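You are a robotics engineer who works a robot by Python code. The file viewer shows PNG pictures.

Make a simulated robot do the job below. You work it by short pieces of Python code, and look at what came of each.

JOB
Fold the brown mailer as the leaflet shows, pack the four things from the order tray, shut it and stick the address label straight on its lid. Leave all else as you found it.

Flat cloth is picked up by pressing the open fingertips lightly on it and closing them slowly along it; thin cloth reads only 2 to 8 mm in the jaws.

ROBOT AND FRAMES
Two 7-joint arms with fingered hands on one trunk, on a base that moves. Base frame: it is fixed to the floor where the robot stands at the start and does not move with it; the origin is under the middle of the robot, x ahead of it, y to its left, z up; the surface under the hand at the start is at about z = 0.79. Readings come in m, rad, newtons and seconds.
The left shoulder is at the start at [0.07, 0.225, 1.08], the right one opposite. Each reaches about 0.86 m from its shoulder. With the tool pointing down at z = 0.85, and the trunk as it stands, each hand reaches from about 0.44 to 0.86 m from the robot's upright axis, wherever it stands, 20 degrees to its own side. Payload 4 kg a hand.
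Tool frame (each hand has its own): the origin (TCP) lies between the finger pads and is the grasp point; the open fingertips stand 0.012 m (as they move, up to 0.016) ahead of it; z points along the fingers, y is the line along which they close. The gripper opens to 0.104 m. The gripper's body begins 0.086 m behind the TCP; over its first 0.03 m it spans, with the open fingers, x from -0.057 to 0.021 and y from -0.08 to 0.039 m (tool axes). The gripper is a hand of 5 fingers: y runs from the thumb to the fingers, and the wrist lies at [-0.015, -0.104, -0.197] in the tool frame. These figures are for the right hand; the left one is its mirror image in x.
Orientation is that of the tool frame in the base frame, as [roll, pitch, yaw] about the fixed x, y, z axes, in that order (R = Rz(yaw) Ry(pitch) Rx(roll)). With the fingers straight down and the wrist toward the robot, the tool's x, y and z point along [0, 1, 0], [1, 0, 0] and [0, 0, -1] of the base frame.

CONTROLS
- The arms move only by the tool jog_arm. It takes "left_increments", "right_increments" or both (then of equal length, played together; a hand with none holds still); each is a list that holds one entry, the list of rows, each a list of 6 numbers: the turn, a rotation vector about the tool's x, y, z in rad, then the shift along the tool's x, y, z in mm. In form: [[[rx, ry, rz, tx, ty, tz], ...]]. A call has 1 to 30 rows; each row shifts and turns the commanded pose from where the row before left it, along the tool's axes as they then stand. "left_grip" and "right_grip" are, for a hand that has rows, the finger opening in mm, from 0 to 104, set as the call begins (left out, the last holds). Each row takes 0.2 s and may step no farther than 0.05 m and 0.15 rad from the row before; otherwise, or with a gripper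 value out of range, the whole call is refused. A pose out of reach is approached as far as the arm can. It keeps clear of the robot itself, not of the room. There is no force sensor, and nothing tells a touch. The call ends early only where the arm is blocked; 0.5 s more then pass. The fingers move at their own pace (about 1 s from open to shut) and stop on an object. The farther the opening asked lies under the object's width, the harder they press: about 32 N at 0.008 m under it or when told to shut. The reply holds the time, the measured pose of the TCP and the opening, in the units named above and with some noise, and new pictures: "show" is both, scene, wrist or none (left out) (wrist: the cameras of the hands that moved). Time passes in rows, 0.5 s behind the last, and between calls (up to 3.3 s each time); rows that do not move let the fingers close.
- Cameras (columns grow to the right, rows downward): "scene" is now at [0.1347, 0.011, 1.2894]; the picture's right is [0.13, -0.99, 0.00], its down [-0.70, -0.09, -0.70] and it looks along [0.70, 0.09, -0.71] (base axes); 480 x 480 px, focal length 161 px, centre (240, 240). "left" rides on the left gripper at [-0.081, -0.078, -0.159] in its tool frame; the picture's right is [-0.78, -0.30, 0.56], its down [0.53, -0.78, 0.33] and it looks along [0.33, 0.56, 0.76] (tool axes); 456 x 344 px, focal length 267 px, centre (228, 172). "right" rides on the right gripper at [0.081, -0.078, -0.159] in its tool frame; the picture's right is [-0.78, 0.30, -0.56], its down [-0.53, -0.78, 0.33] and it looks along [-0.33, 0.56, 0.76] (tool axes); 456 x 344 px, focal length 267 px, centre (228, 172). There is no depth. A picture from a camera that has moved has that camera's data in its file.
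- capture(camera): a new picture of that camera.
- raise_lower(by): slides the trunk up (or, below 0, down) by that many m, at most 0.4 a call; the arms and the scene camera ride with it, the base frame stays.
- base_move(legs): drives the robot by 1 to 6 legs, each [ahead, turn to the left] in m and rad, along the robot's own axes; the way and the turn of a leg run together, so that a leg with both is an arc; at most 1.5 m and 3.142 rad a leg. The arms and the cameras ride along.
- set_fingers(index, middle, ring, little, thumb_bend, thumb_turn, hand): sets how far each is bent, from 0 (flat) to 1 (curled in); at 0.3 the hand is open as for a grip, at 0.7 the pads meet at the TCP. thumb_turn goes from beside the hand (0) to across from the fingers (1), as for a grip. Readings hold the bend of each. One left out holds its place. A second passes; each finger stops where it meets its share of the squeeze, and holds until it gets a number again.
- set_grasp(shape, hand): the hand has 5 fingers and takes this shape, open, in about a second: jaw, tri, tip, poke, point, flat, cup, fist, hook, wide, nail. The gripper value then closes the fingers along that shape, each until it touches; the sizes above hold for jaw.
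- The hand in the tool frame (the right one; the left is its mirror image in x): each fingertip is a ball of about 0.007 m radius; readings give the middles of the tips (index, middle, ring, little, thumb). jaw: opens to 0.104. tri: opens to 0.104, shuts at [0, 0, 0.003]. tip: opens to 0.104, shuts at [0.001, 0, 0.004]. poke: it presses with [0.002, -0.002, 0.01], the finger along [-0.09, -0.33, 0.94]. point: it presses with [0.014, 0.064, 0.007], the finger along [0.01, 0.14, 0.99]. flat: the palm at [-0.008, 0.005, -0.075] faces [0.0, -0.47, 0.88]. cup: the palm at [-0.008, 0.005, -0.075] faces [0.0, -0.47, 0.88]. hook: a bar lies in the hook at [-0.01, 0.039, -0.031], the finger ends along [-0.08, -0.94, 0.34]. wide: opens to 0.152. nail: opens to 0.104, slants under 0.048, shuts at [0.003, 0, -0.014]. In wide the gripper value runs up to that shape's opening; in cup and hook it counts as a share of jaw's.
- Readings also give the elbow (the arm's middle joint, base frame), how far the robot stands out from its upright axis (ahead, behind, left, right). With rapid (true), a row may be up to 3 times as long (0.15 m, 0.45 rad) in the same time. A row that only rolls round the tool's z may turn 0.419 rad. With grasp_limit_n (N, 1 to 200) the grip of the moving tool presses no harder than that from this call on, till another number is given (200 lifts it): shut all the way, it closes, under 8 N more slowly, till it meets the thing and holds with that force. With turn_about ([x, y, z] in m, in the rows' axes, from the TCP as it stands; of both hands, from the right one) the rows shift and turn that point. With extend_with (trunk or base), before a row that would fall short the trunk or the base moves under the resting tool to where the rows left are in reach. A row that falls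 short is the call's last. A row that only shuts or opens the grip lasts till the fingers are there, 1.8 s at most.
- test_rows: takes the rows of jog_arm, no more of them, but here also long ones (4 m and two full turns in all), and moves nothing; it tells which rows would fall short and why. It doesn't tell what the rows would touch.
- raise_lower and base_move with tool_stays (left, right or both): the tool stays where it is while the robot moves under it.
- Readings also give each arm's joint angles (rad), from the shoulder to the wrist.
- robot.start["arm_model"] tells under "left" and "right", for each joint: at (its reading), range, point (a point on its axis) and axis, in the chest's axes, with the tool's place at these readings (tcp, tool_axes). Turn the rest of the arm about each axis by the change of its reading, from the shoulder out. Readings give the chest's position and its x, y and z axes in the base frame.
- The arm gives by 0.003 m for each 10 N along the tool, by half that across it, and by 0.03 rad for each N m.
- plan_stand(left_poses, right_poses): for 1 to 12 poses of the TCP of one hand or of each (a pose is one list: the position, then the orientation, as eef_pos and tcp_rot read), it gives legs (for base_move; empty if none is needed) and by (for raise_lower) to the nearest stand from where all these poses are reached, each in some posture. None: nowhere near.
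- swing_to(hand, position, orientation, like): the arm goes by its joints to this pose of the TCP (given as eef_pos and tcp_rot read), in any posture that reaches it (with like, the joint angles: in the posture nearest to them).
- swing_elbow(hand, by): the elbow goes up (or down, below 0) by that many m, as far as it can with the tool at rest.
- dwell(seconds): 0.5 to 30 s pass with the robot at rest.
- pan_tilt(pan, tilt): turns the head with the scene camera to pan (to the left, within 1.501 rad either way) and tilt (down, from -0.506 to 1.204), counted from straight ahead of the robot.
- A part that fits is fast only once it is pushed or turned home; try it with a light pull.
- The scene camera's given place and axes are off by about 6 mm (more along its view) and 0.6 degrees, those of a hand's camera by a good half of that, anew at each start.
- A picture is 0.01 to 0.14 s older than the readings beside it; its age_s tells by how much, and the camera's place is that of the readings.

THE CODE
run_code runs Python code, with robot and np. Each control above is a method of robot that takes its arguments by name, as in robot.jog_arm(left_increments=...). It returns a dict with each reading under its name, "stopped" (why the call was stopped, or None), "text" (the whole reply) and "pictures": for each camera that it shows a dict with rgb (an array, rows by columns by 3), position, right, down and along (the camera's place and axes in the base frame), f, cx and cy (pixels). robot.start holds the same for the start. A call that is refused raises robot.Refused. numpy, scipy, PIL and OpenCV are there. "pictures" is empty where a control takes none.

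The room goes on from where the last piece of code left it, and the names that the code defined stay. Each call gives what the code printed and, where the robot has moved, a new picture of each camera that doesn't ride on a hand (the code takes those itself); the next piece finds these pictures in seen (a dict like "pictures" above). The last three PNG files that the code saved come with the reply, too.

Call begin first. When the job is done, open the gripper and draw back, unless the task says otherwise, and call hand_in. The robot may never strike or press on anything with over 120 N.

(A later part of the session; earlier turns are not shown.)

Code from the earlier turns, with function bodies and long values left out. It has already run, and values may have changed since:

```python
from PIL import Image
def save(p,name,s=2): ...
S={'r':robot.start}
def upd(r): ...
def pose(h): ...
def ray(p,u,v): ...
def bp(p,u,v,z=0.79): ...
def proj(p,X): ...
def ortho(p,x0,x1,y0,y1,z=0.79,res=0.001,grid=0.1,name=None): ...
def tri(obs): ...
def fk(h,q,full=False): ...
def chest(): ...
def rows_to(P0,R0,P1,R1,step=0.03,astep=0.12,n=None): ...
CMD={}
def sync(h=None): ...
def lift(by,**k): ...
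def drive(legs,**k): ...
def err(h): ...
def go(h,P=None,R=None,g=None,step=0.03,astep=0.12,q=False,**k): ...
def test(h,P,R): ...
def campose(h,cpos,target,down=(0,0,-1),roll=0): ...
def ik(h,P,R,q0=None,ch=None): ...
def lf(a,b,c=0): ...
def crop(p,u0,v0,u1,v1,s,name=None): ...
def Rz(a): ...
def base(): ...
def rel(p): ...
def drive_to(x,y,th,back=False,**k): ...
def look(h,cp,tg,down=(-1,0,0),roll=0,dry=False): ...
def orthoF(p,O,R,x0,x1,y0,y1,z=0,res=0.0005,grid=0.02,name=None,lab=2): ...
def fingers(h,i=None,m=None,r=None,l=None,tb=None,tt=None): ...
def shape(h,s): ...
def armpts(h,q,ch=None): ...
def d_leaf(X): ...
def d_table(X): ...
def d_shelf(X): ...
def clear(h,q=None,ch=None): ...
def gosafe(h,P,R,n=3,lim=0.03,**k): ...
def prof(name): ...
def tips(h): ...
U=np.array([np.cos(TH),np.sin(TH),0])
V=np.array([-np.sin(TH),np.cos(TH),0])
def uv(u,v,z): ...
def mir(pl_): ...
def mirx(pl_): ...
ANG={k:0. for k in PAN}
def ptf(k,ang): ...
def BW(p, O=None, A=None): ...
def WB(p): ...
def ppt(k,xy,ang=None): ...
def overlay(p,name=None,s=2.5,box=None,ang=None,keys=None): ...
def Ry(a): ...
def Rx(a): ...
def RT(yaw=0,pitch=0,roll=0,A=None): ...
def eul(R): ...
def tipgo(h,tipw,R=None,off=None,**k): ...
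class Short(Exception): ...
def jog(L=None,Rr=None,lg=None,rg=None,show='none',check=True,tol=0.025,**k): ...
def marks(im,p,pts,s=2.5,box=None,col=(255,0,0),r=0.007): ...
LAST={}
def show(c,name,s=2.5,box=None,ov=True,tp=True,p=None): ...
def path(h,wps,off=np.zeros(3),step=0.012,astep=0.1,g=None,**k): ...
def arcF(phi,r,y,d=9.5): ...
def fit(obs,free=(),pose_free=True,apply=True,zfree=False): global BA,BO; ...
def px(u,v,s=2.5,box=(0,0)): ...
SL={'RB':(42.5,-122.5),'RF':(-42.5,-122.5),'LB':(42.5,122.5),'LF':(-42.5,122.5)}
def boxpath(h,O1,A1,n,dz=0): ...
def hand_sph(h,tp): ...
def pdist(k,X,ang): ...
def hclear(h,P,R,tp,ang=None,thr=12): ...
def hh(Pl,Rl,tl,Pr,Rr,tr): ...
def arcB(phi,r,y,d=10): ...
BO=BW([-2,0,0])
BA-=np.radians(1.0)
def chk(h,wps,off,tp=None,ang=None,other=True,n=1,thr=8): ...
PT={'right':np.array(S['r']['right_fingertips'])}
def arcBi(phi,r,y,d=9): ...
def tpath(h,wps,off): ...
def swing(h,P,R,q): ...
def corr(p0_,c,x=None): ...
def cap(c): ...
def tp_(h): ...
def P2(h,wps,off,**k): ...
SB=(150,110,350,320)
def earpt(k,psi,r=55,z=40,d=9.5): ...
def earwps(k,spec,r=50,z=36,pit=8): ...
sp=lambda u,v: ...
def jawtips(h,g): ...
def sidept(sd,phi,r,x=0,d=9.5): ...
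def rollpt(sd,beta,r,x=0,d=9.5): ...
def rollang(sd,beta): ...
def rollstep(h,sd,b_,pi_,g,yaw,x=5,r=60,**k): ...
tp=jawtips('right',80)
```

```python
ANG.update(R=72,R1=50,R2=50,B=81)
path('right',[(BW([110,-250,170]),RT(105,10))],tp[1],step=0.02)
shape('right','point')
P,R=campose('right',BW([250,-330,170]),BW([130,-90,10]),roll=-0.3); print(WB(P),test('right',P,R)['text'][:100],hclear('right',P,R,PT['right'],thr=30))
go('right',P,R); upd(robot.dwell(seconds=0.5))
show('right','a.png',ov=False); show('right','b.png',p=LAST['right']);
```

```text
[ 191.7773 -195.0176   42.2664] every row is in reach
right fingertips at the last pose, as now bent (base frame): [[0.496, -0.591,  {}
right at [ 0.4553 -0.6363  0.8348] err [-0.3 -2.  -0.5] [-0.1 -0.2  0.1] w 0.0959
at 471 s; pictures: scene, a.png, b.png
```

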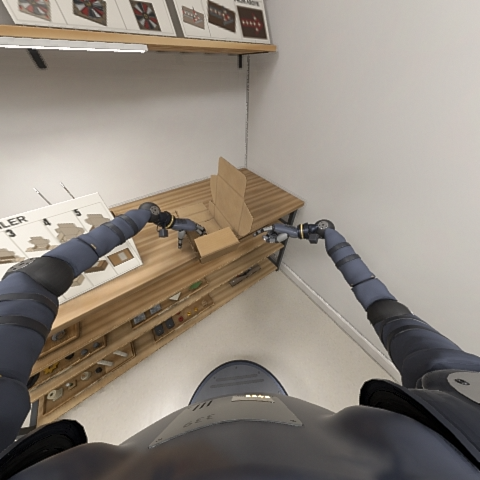

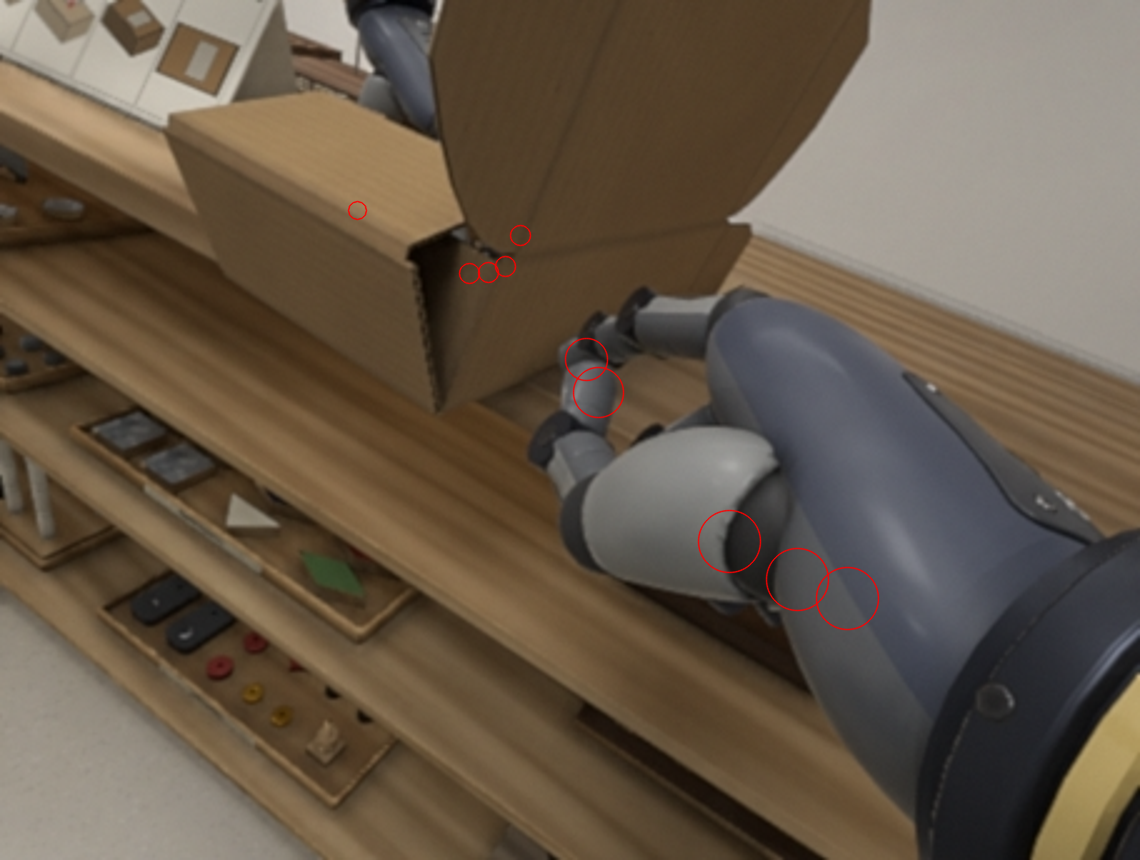

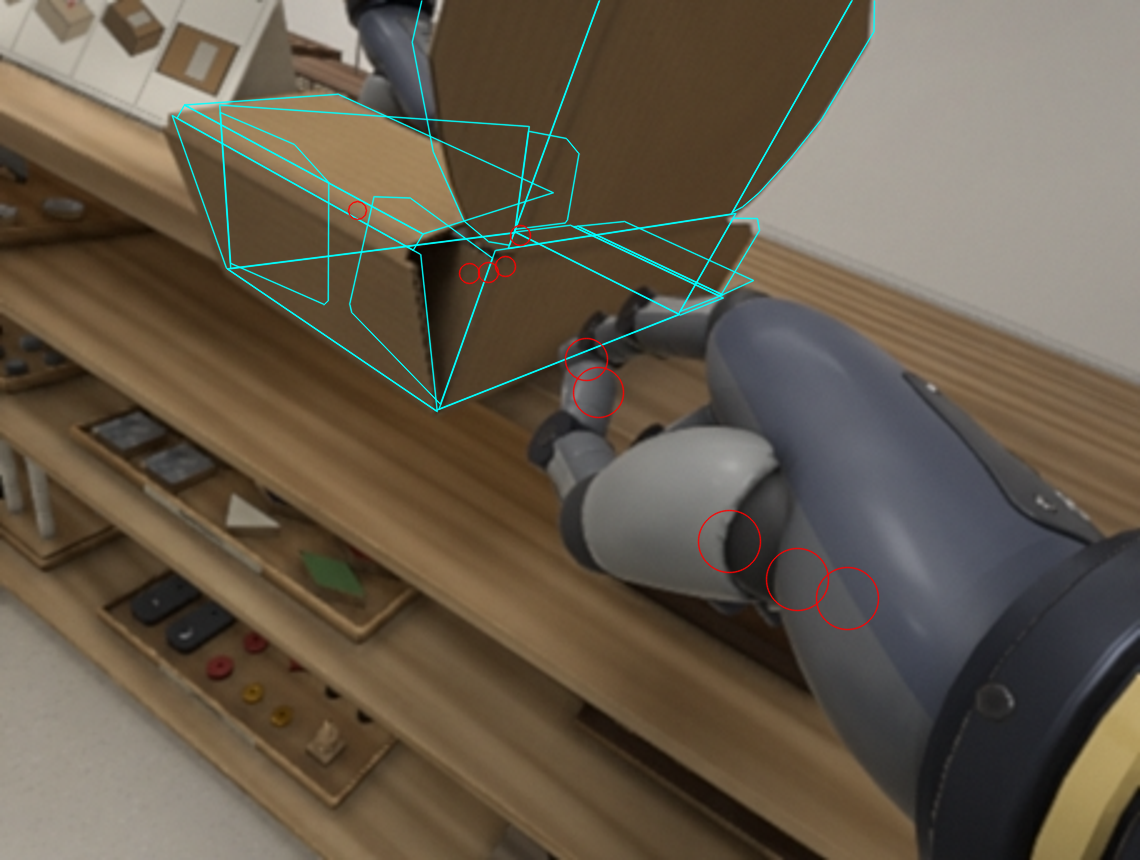

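```python
PT['right']=tp_('right')
wr=[(BW([130,-130,50]),RT(125,25)),(arcB(76,56,-75),RT(128,22)),(arcB(90.5,56,-75),RT(128,22),{'B':90})]
chk('right',wr,PT['right'][0]); print(tpath('right',wr,PT['right'][0]))
go('left',CMD['left'][0]+Rz(BA)@[0,0,0.006],step=0.01); go('left',BW([-66,-15,10]),step=0.01); go('left',BW([-66,-15,3]),step=0.01); print(hclear('left',*pose('left'),tp_('left')))
P2('right',wr[:2],PT['right'][0],step=0.015); P2('right',wr[2:],PT['right'][0],step=0.005)
ANG['B']=90; print(WB(tips('right'))[0])
show('left','a.png'); i1=show('scene',None,s=4,box=SB); upd(robot.dwell(seconds=10)); i2=show('scene',None,s=4,box=SB); Image.fromarray(np.hstack([i1,i2])).save('b.png'); show('left','c.png'); print(WB(tips('right'))[0])
```

```text
0 [ 130. -130.   50.] {}   
1 [105. -75.  52.] {'B': (5, 'idx')}   
2 [ 92. -75.  56.] {'B': (0, 'idx')}   
every row is in reach
left at [ 0.5855 -0.3317  0.8037] err [0.6 0.2 0.7] [-0.3 -0.1 -0.2] w 0.1017
left at [ 0.5722 -0.3422  0.8044] err [ 0.3 -0.   1.4] [-0.1 -0.1 -0.1] w 0.1017
left at [ 0.5725 -0.3414  0.8031] err [0.6 0.8 7.1] [-1.2 -0.6 -0. ] w 0.1013
{'base': (1, 'mid'), 'F': (-2, 'thumb'), 'table': (2, 'thumb')}
[ 98.1198 -74.8661  53.7119]
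[ 92.0415 -72.6117  57.5602]
at 487 s; pictures: scene, a.png, b.png, c.png
```

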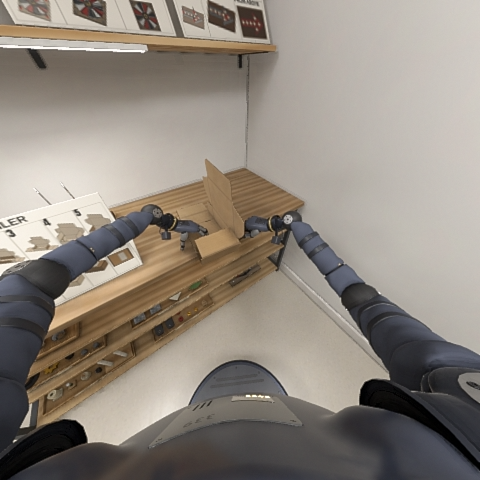

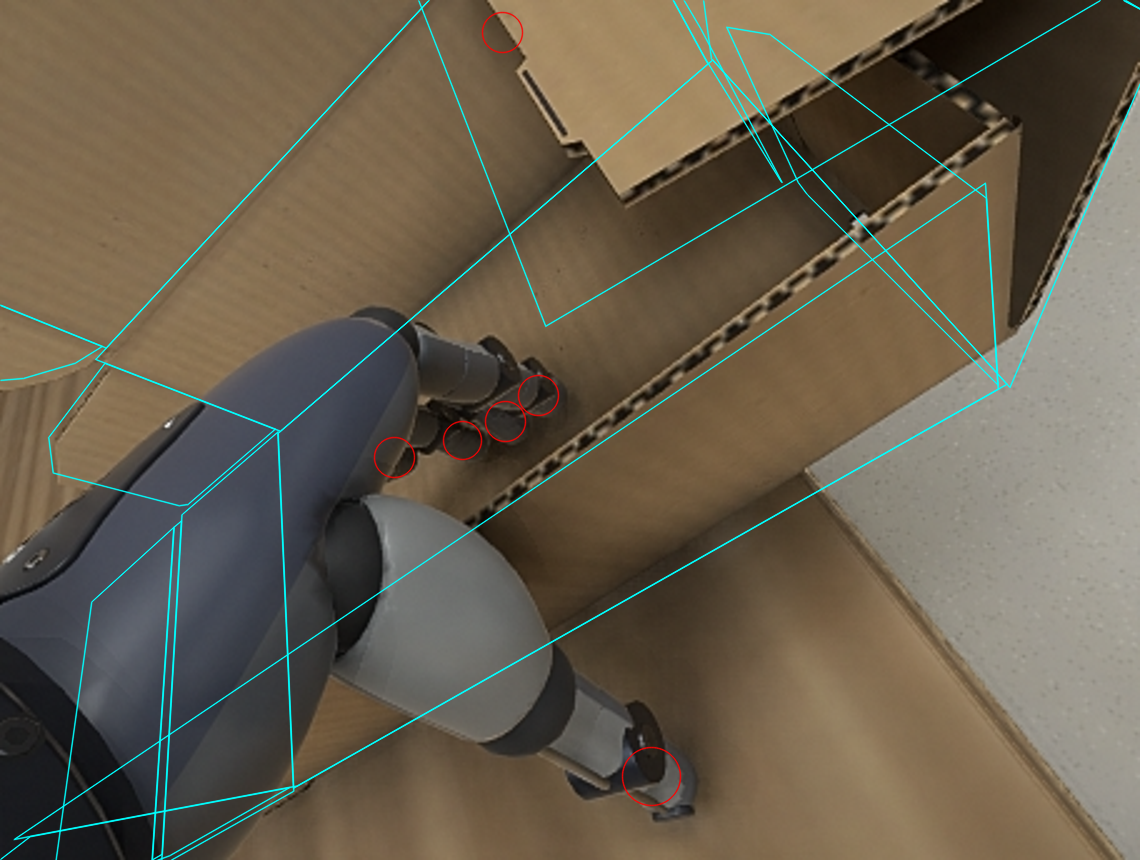

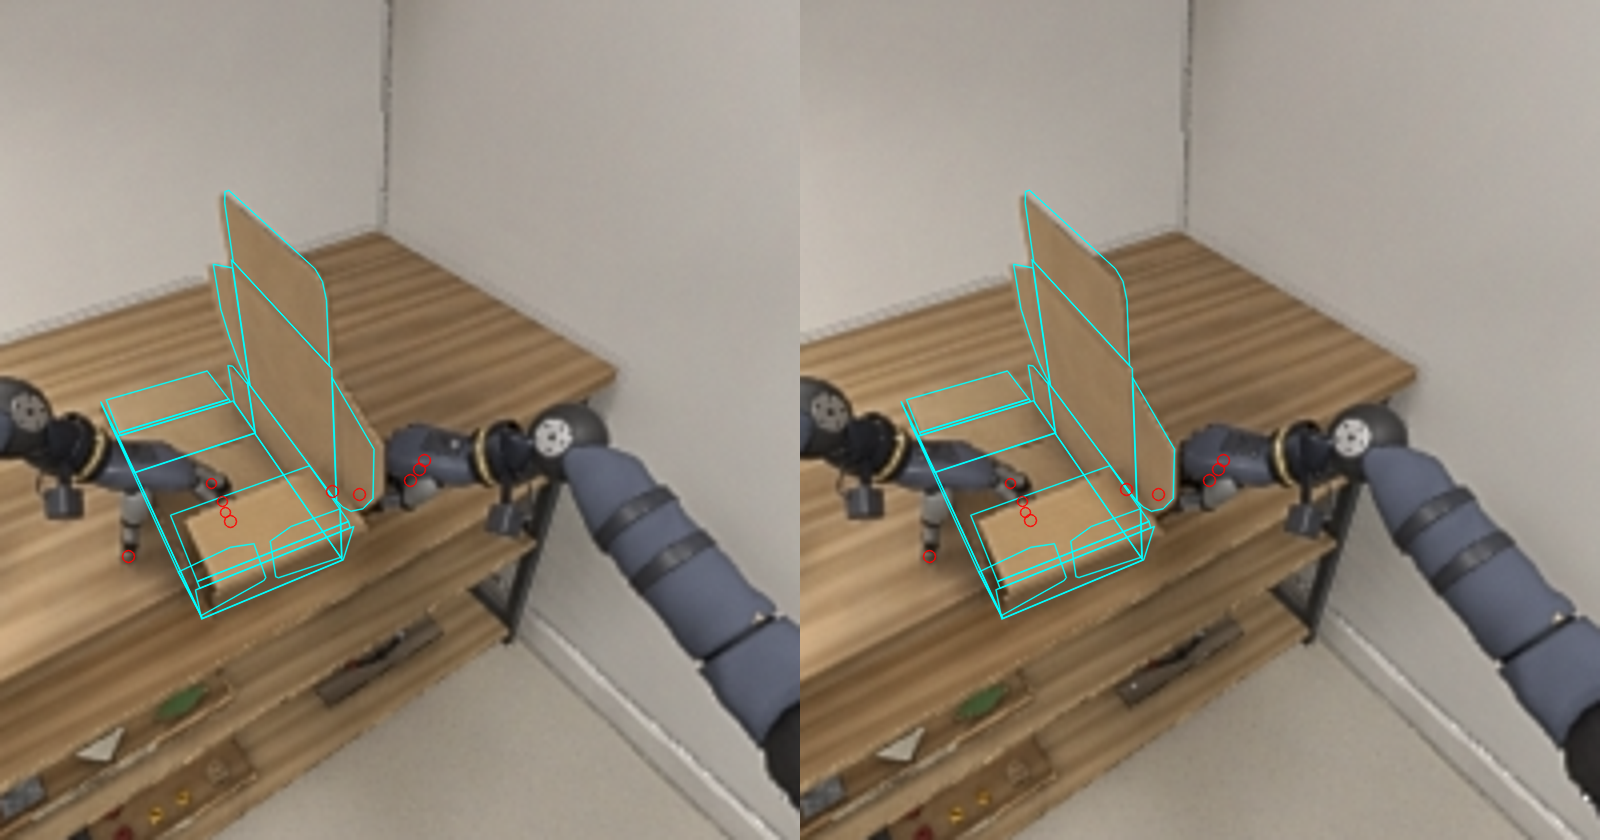

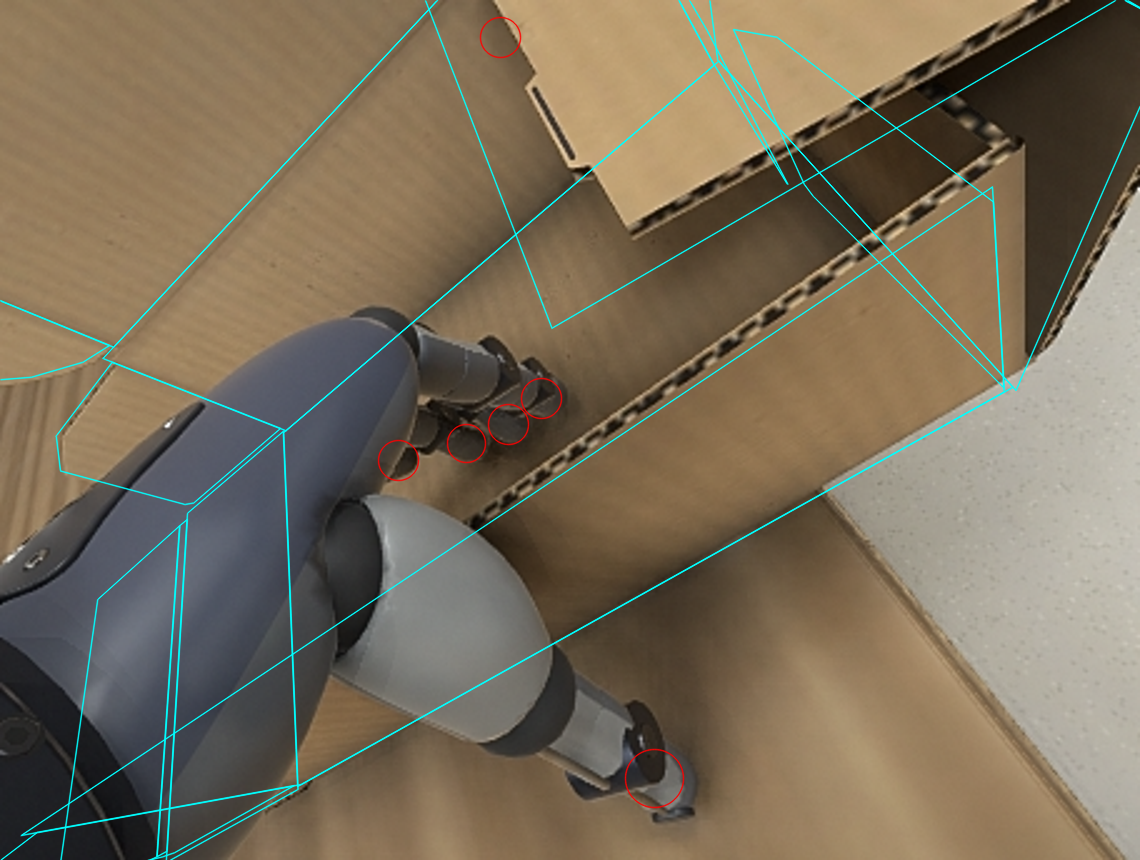

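```python
upd(robot.dwell(seconds=20)); i1=show('scene',None,s=4,box=SB); print(WB(tips('right'))[0]); upd(robot.dwell(seconds=20)); print(WB(tips('right'))[0])
P2('right',[(arcB(76,56,-75),RT(128,22)),(BW([135,-130,50]),RT(125,25))],PT['right'][0],step=0.006); upd(robot.dwell(seconds=2))
i2=show('scene',None,s=4,box=SB); Image.fromarray(np.hstack([i1,i2])).save('b.png'); show('left','a.png',ov=False); show('right','c.png');
```

```text
[ 91.463  -72.8077  57.33  ]
[ 91.6942 -73.7108  55.1703]
at 533 s; pictures: scene, b.png, a.png, c.png
```

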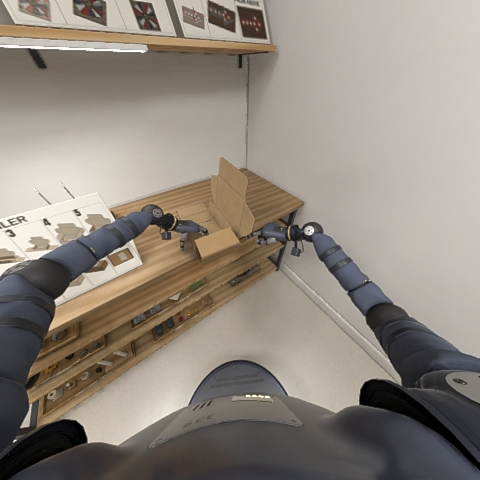

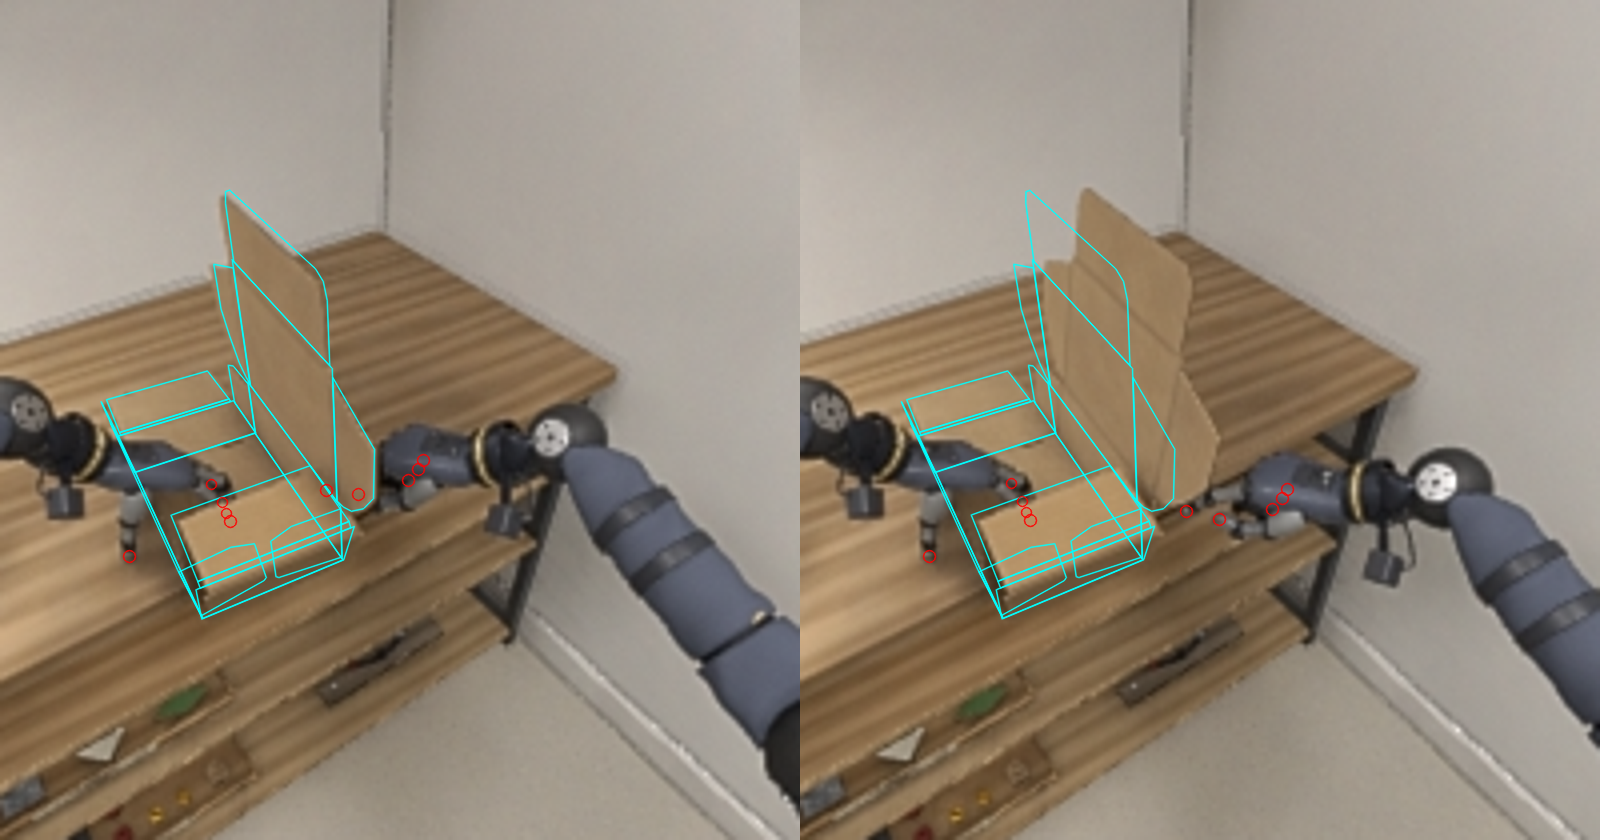

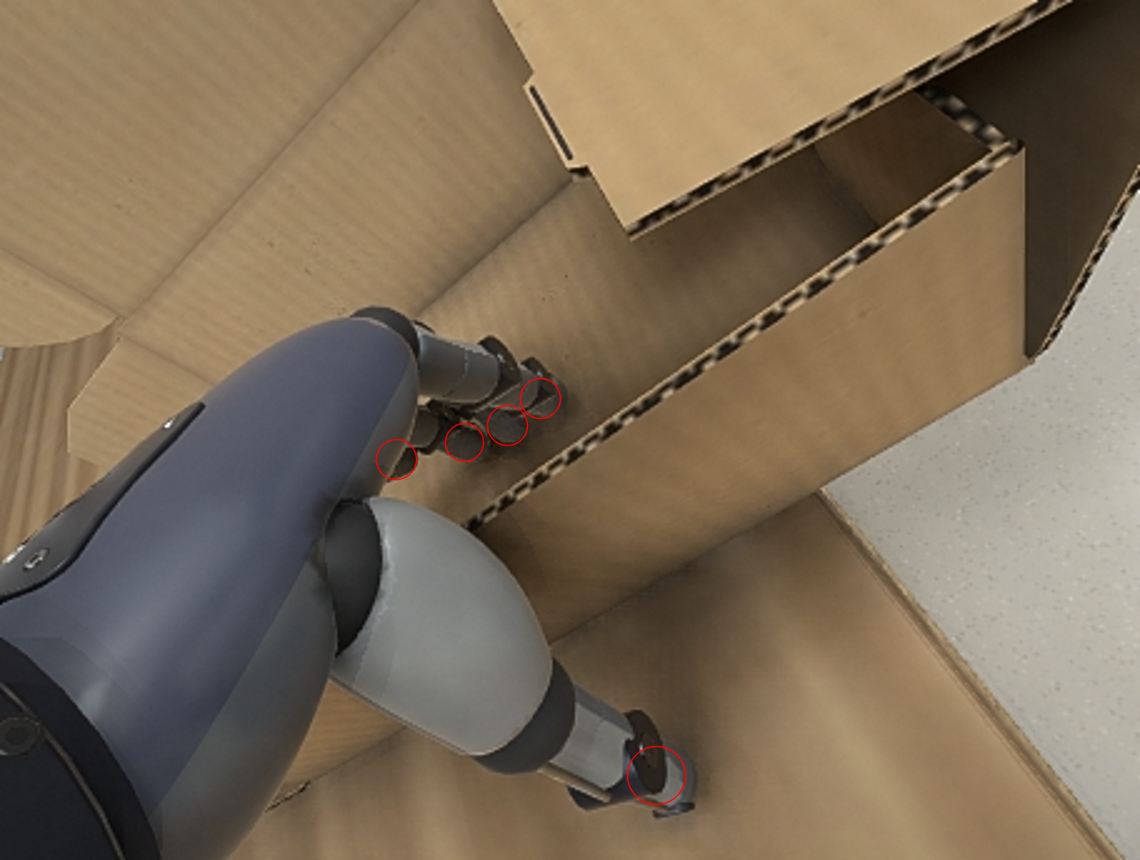

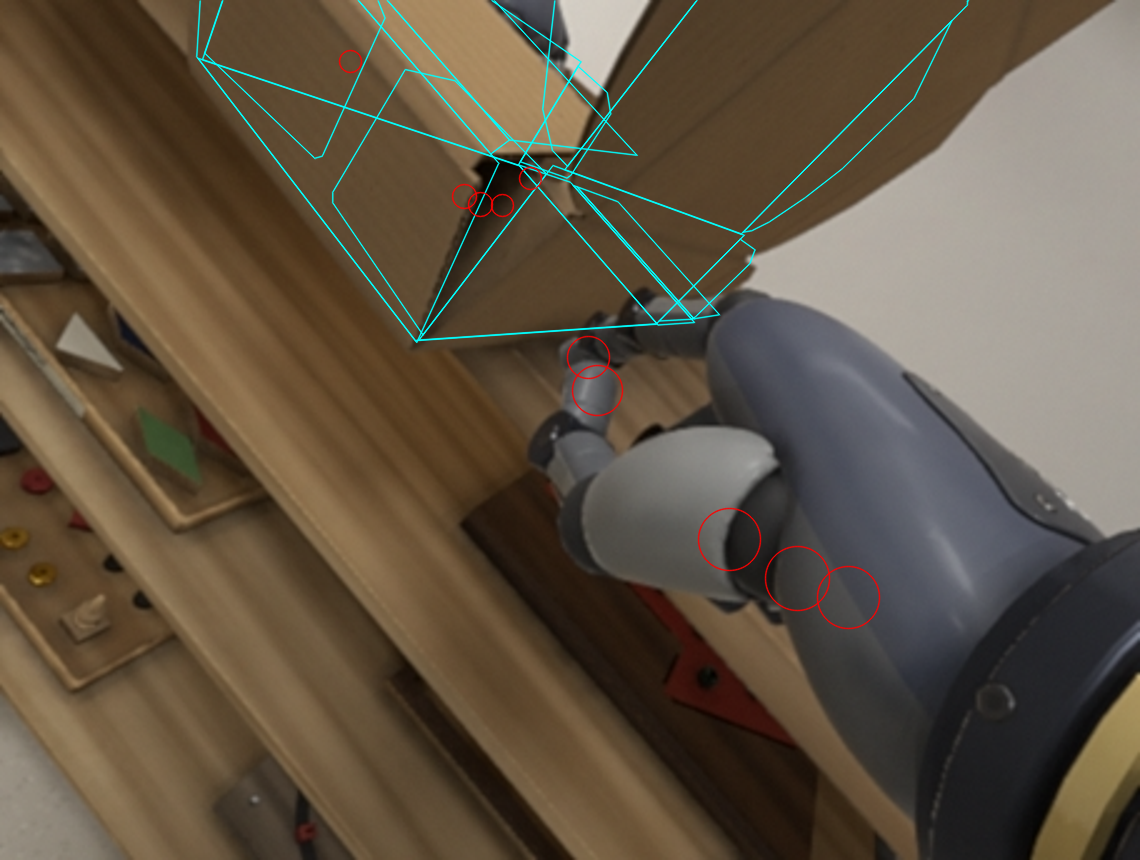

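```python
ANG.update(B=80,F=85)
go('left',BW([-72,-15,30]),step=0.01); go('left',BW([-80,0,150]),step=0.02)
upd(robot.dwell(seconds=0.5)); show('left','a.png',ov=False)
P2('right',[(BW([135,-230,60]),RT(105,25))],PT['right'][0],step=0.02)
shape('right','jaw'); go('right',g=90)
```

```text
left at [ 0.5716 -0.3346  0.8236] err [1.1 1.7 0.6] [-0.1  0.1 -0.1] w 0.0948
left at [ 0.5836 -0.3226  0.9454] err [0.3 2.5 2.4] [-0.   0.2 -0.1] w 0.0947
right at [ 0.3661 -0.6264  0.8279] err [ 0.6 -0.1  0.8] [-0.  -0.3 -0.1] w 0.0904
at 544 s; pictures: scene, a.png
```

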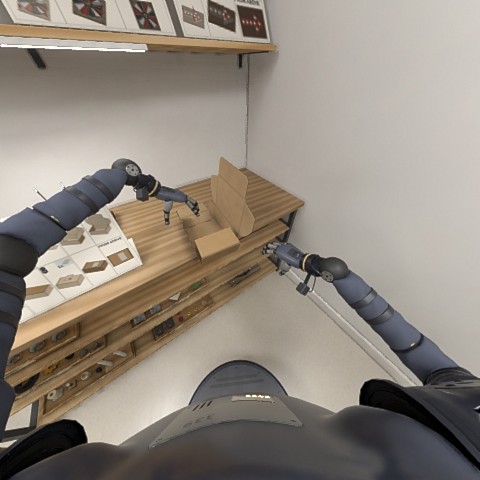

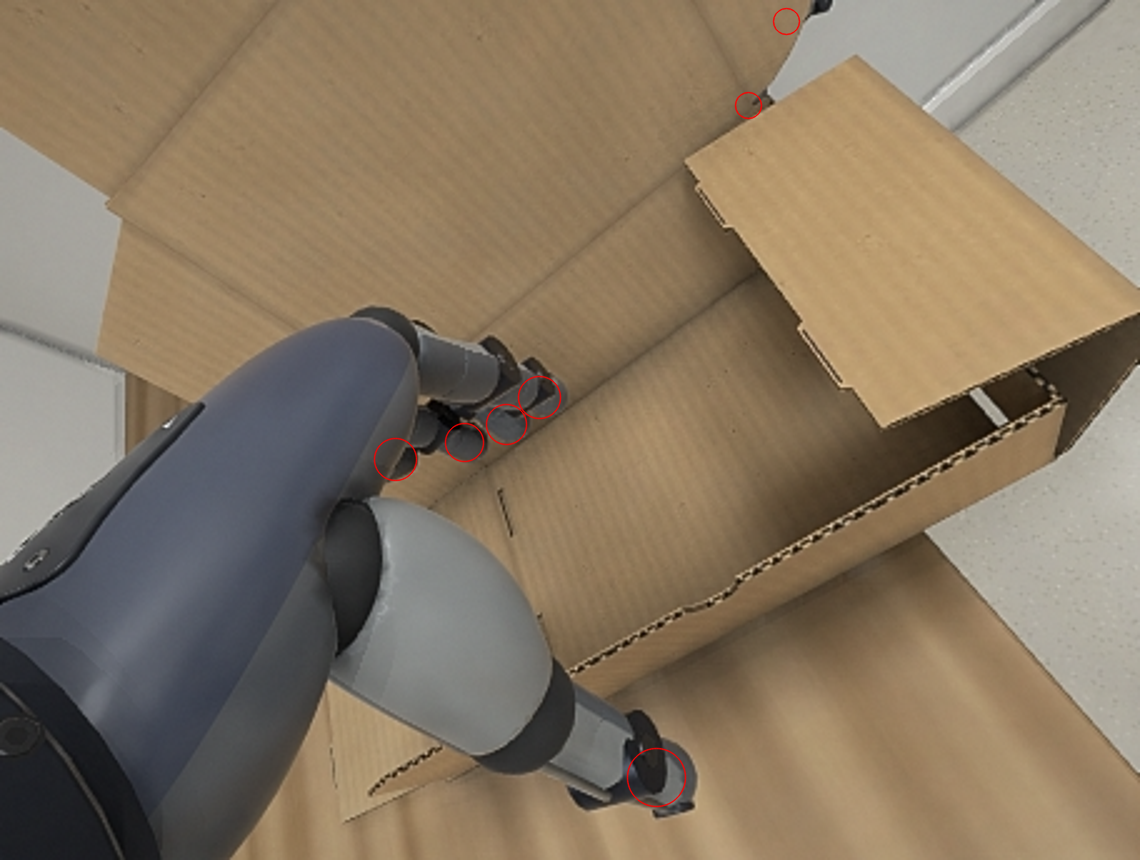

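```python
pa=LAST['left']
fit([(pa,'base',SL['LB'],px(505,513)),(pa,'L2',(-76,301),px(345,821)),(pa,'base',(-82,-128,-3),px(1056,458)),(pa,'base',((80.5,0),(80.5,100)),px(700,308)),(pa,'base',((-83,0,-3),(-83,100,-3)),px(800,592)),
 (pa,'F',(-165.5,-126,-1.5),px(1062,396)),(pa,'lid',(326,118),px(106,204)),(pa,'R2',(76,-301,-3),px(685,161)),(pa,'R2',(-76,-301,-3),px(886,427)),(pa,'R2',(79,-218,-3),px(855,56))],free=['F','B','R','R1','R2'])
print(BO@U,BO@V,np.degrees(BA))
tp=tp_('right')
wr=[(BW([60,-215,25]),RT(95,22)),(BW([20,-190,14]),RT(90,20)),(BW([20,-146,14]),None)]
chk('right',wr,tp[1]); print(tpath('right',wr,tp[1]))
P2('right',wr,tp[1],step=0.015)
P2('right',[(BW([20,-146+88,14]),None)],tp[1],step=0.008)
BO=BW([0,82,0])
P2('right',[(BW([20,-200,20]),None),(BW([120,-210,50]),RT(105,25))],tp[1],step=0.015)
go('left',BW([-80,-30,150]),RT(10)); upd(robot.dwell(seconds=0.5)); show('left','a.png');
```

```text
shift [-6.2 -4.1  0.9 -0. ] {'F': np.float64(85.6), 'B': np.float64(79.5), 'R': np.float64(62.6), 'R1': np.float64(87.5), 'R2': np.float64(17.2)} res [ 0.  -0.3 -3.2  1.2 -0.8 -0.3  1.3  0.8  1.2 -1.1 -2.6 -1.7  0.1  0.3 -1.4 -0.5  1.6 -0. ]
0.4161260562335702 -0.5890345366957543 -75.87868797254893
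0 [  60. -215.   25.] {}   
1 [  20. -190.   14.] {}   
2 [  20. -146.   14.] {'R': (-9, 'mid'), 'R1': (-2, 'mid'), 'R2': (3, 'mid')}   
every row is in reach
left at [ 0.6267 -0.3161  0.9448] err [0.4 0.7 1.8] [-0.   0.3 -0.2] w 0.0947
at 557 s; pictures: scene, a.png
```

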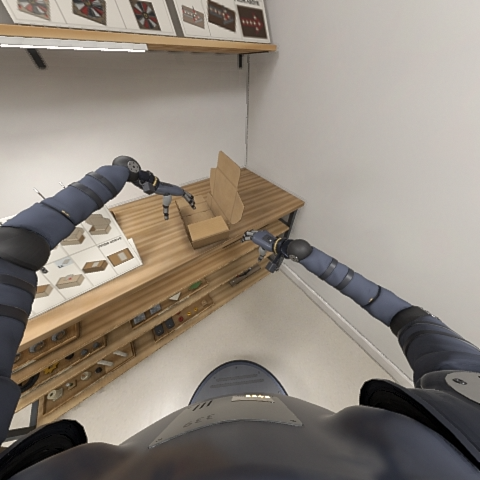

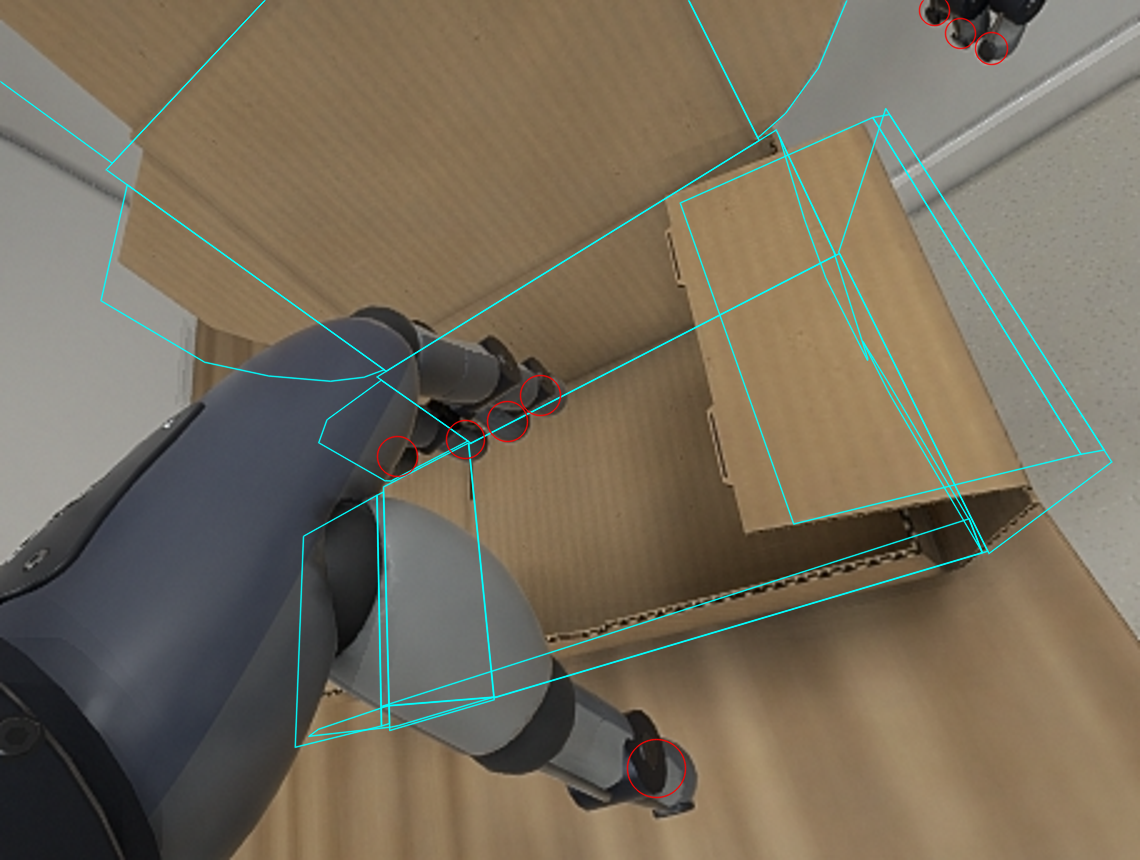

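```python
pa=LAST['left']; ANG.update(R1=55,R2=50)
fit([(pa,'base',(26,122.5),px(472,498)),(pa,'base',(-82,-128,-3),px(946,572)),(pa,'base',((80.5,0),(80.5,100)),px(640,355)),(pa,'base',((-83,0,-3),(-83,100,-3)),px(700,628)),
 (pa,'F',(-165.5,-126,-1.5),px(919,549)),(pa,'lid',(326,118),px(131,135)),(pa,'WL',(291,192),px(119,262)),(pa,'R2',(76,-301,-3),px(667,197)),(pa,'R2',(-76,-301,-3),px(747,534)),(pa,'R2',(79,-218,-3),px(858,123)),(pa,'B',(165.5,-126,-1.5),px(772,136))],free=['F','B','R','R2'])
print(BO@U,BO@V,np.degrees(BA))
YW=88; XL=-14
g=80; tp=jawtips('left',g)
wl=[(BW([-60,-60,190]),RT(45,5)),(BW([XL,-140,150]),RT(YW,22)),(BW([XL,-105,112]),RT(YW,25)),(rollpt('R',10,60,XL),RT(YW,25),rollang('R',10))]
chk('left',wl,tp[1],tp); print(tpath('left',wl,tp[1]))
for b_,pi_,g in [(-5,22,70),(-25,15,65),(-50,8,50),(-70,3,32),(-90,0,12)]:
    tp=jawtips('left',g); R=RT(YW,pi_); X=rollpt('R',b_,60,XL); chk('left',[(X,R,{**rollang('R',b_),'B':91})],tp[1],tp,thr=12)
    Rr1=RT(128,22); print('   hh',hh(X-R@tp[1],R,tp,arcB(91,56,-60)-Rr1@PT['right'][0],Rr1,PT['right']))
wr=[(BW([130,-130,50]),RT(125,25)),(arcB(74,56,-60),RT(128,22)),(arcB(91,56,-60),RT(128,22),{'B':91})]
chk('right',wr,PT['right'][0],PT['right']); print(tpath('right',wr,PT['right'][0]))
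```

```text
shift [10.9 -2.5 -3.9 -0. ] {'F': np.float64(86.0), 'B': np.float64(75.7), 'R': np.float64(64.7), 'R2': np.float64(47.4)} res [-0.3  1.5  1.6  0.3 -1.3  0.9 -0.3  0.1 -2.3 -0.9 -0.8 -1.1 -1.1  0.6 -1.2  0.1  2.4 -0.8 -1.5 -1.8]
0.5069393186502691 -0.6041094630096907 -79.81474404827232
0 [-60. -60. 190.] {}   
1 [ -14. -140.  150.] {}   
2 [ -14. -105.  112.] {'R2': (8, 'mid')}   
3 [-14. -66. 108.] {'R2': (0, 'mid')}   
every row is in reach
0 [-14. -62.  92.] {'FR': (11, 'thumb'), 'R': (3, 'thumb'), 'R2': (-1, 'mid')}   
   hh (39, 'cam', 'cam')
0 [-14. -64.  70.] {'FR': (11, 'thumb'), 'R': (3, 'thumb'), 'R2': (-1, 'idx'), 'WR': (10, 'cam')}   
   hh (42, 'cam', 'cam')
0 [-14. -76.  46.] {'FR': (9, 'thumb'), 'R': (2, 'thumb'), 'R2': (-1, 'idx'), 'WR': (-3, 'cam')}   
   hh (44, 'cam', 'cam')
0 [-14. -92.  31.] {'FR': (8, 'thumb'), 'BR': (12, 'thumb'), 'R': (0, 'thumb'), 'R2': (-2, 'idx'), 'WR': (-10, 'cam')}   
   hh (45, 'cam', 'cam')
0 [ -14. -111.   23.] {'FR': (3, 'mid'), 'BR': (-2, 'idx'), 'R': (0, 'thumb'), 'R1': (11, 'lit'), 'R2': (-2, 'idx'), 'WR': (-9, 'cam')}   
   hh (43, 'cam', 'cam')
0 [ 130. -130.   50.] {}   
1 [107. -60.  51.] {'B': (2, 'idx'), 'lid': (7, 'idx')}   
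2 [ 91. -60.  56.] {'B': (0, 'idx')}   
every row is in reach
at 560 s; pictures: scene
```

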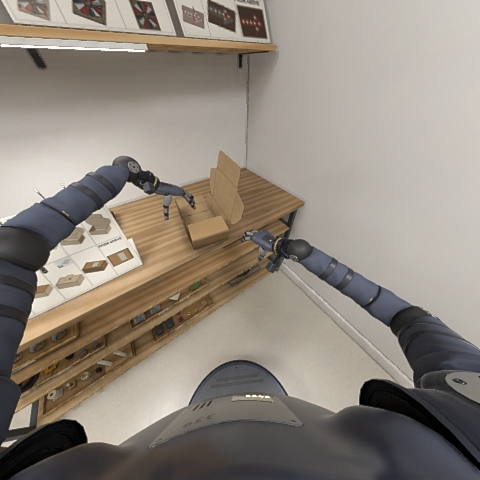

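```python
XL=-26
shape('right','point')
tp=jawtips('left',80)
wl=[(BW([-70,-50,190]),RT(45,5)),(BW([XL,-135,150]),RT(YW,22)),(BW([XL,-112,112]),RT(YW,25))]
P2('left',wl,tp[1],step=0.02,g=80); upd(robot.dwell(seconds=0.5)); show('left','a.png')
P2('left',[(BW([XL,-98,98]),RT(YW,25)),(BW([XL,-66,100]),RT(YW,25))],tp[1],step=0.005)
rollstep('left','R',-2,22,70,YW,XL)
PT['right']=tp_('right')
P2('right',wr[:2],PT['right'][0],step=0.015); P2('right',wr[2:],PT['right'][0],step=0.005); ANG['B']=91
show('left','b.png'); show('right','c.png');
```

```text
-2 [[ -26.  -58.   96.]
 [ -18. -141.   62.]] (array([-0.2,  1. , -1.6]), array([ 0. , -0.1, -0.1])) 0.0751
at 577 s; pictures: scene, a.png, b.png, c.png
```

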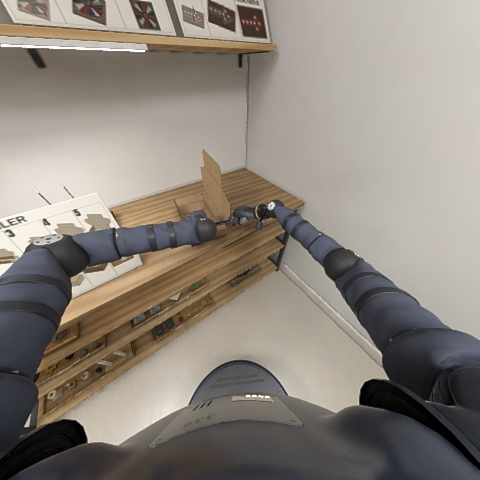

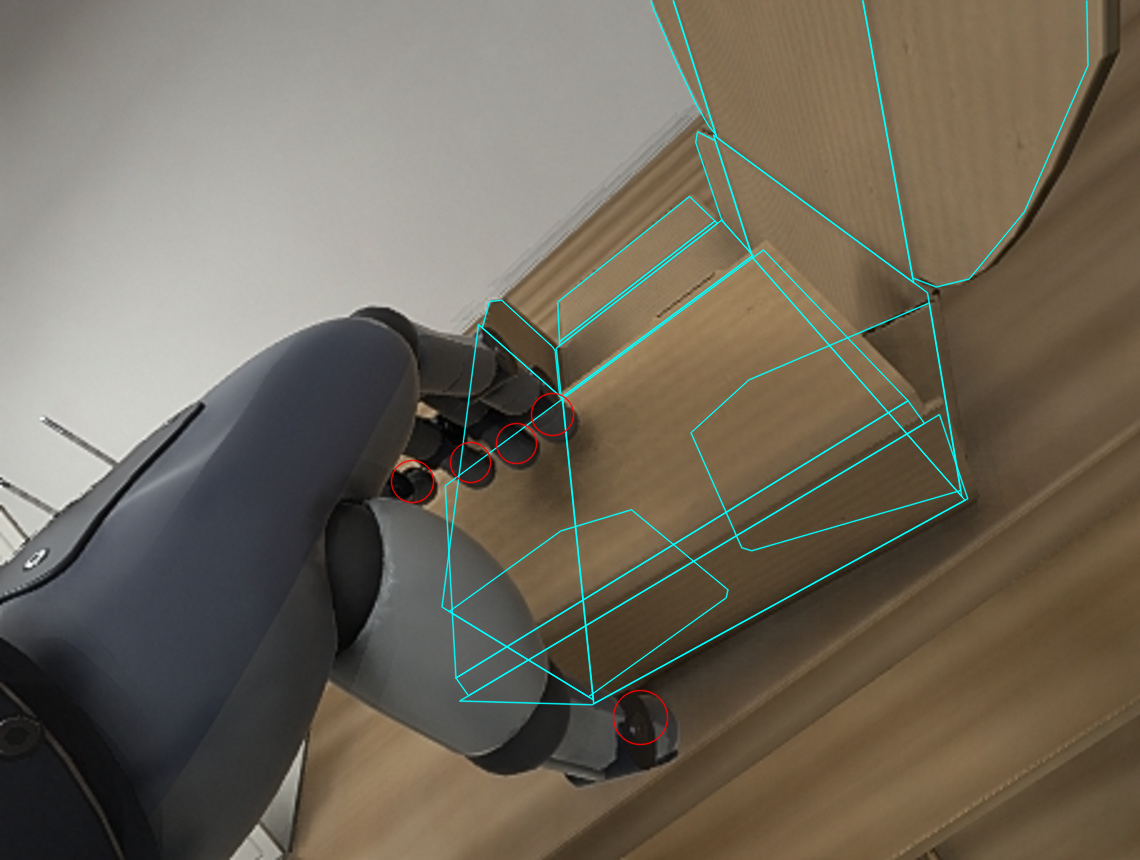

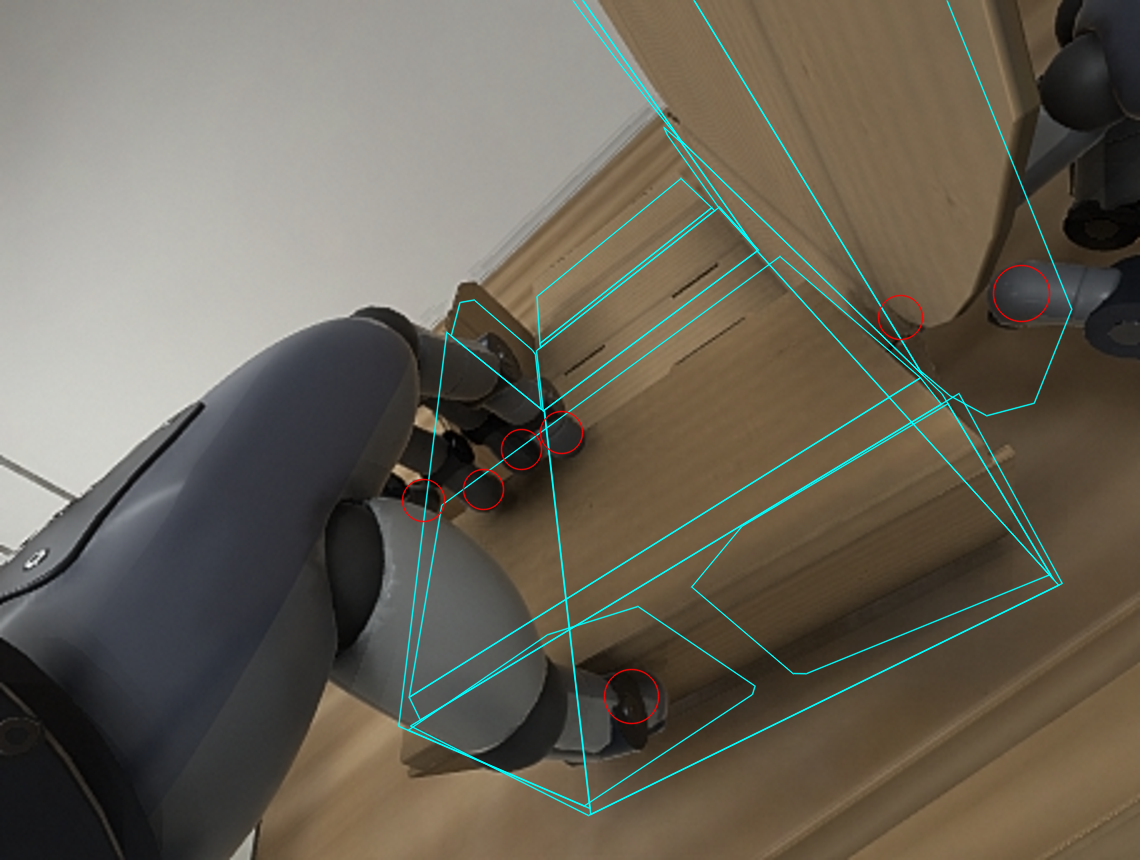

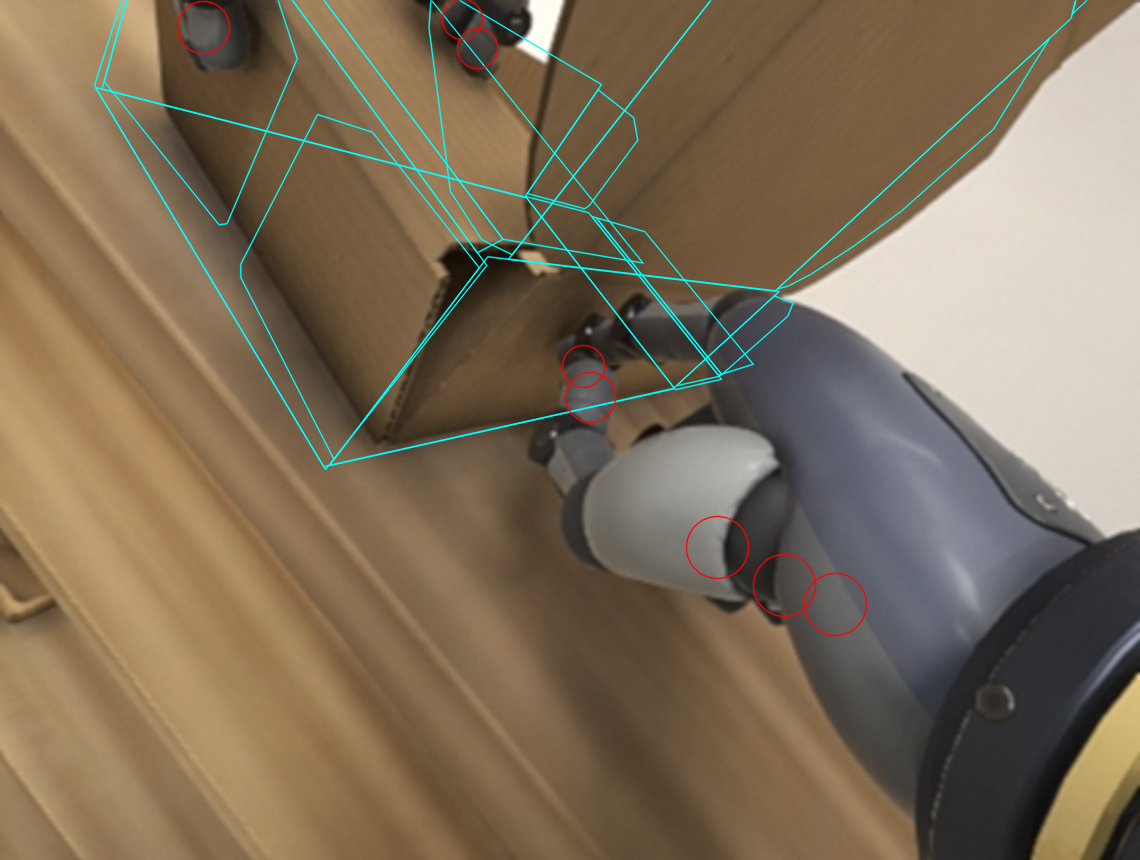

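```python
P2('right',[(BW([135,-130,55]),RT(125,25)),(BW([190,-230,90]),RT(110,20))],PT['right'][0],step=0.015)
tp=jawtips('left',80)
P2('left',[(BW([XL,-75,125]),RT(YW,22)),(BW([-50,-70,190]),RT(60,10)),(BW([-70,0,190]),RT(20,0))],tp[1],step=0.015,g=104)
BO=BW([-3,22,0]); ANG.update(R=66,R1=52,R2=52,B=78)
shape('right','jaw'); go('right',g=80)
upd(robot.dwell(seconds=0.5)); show('left','a.png'); show('right','b.png');
```

```text
right at [ 0.4492 -0.6579  0.8611] err [ 0.9  1.4 -0.4] [-0.3  0.  -0.2] w 0.0806
at 587 s; pictures: scene, a.png, b.png
```

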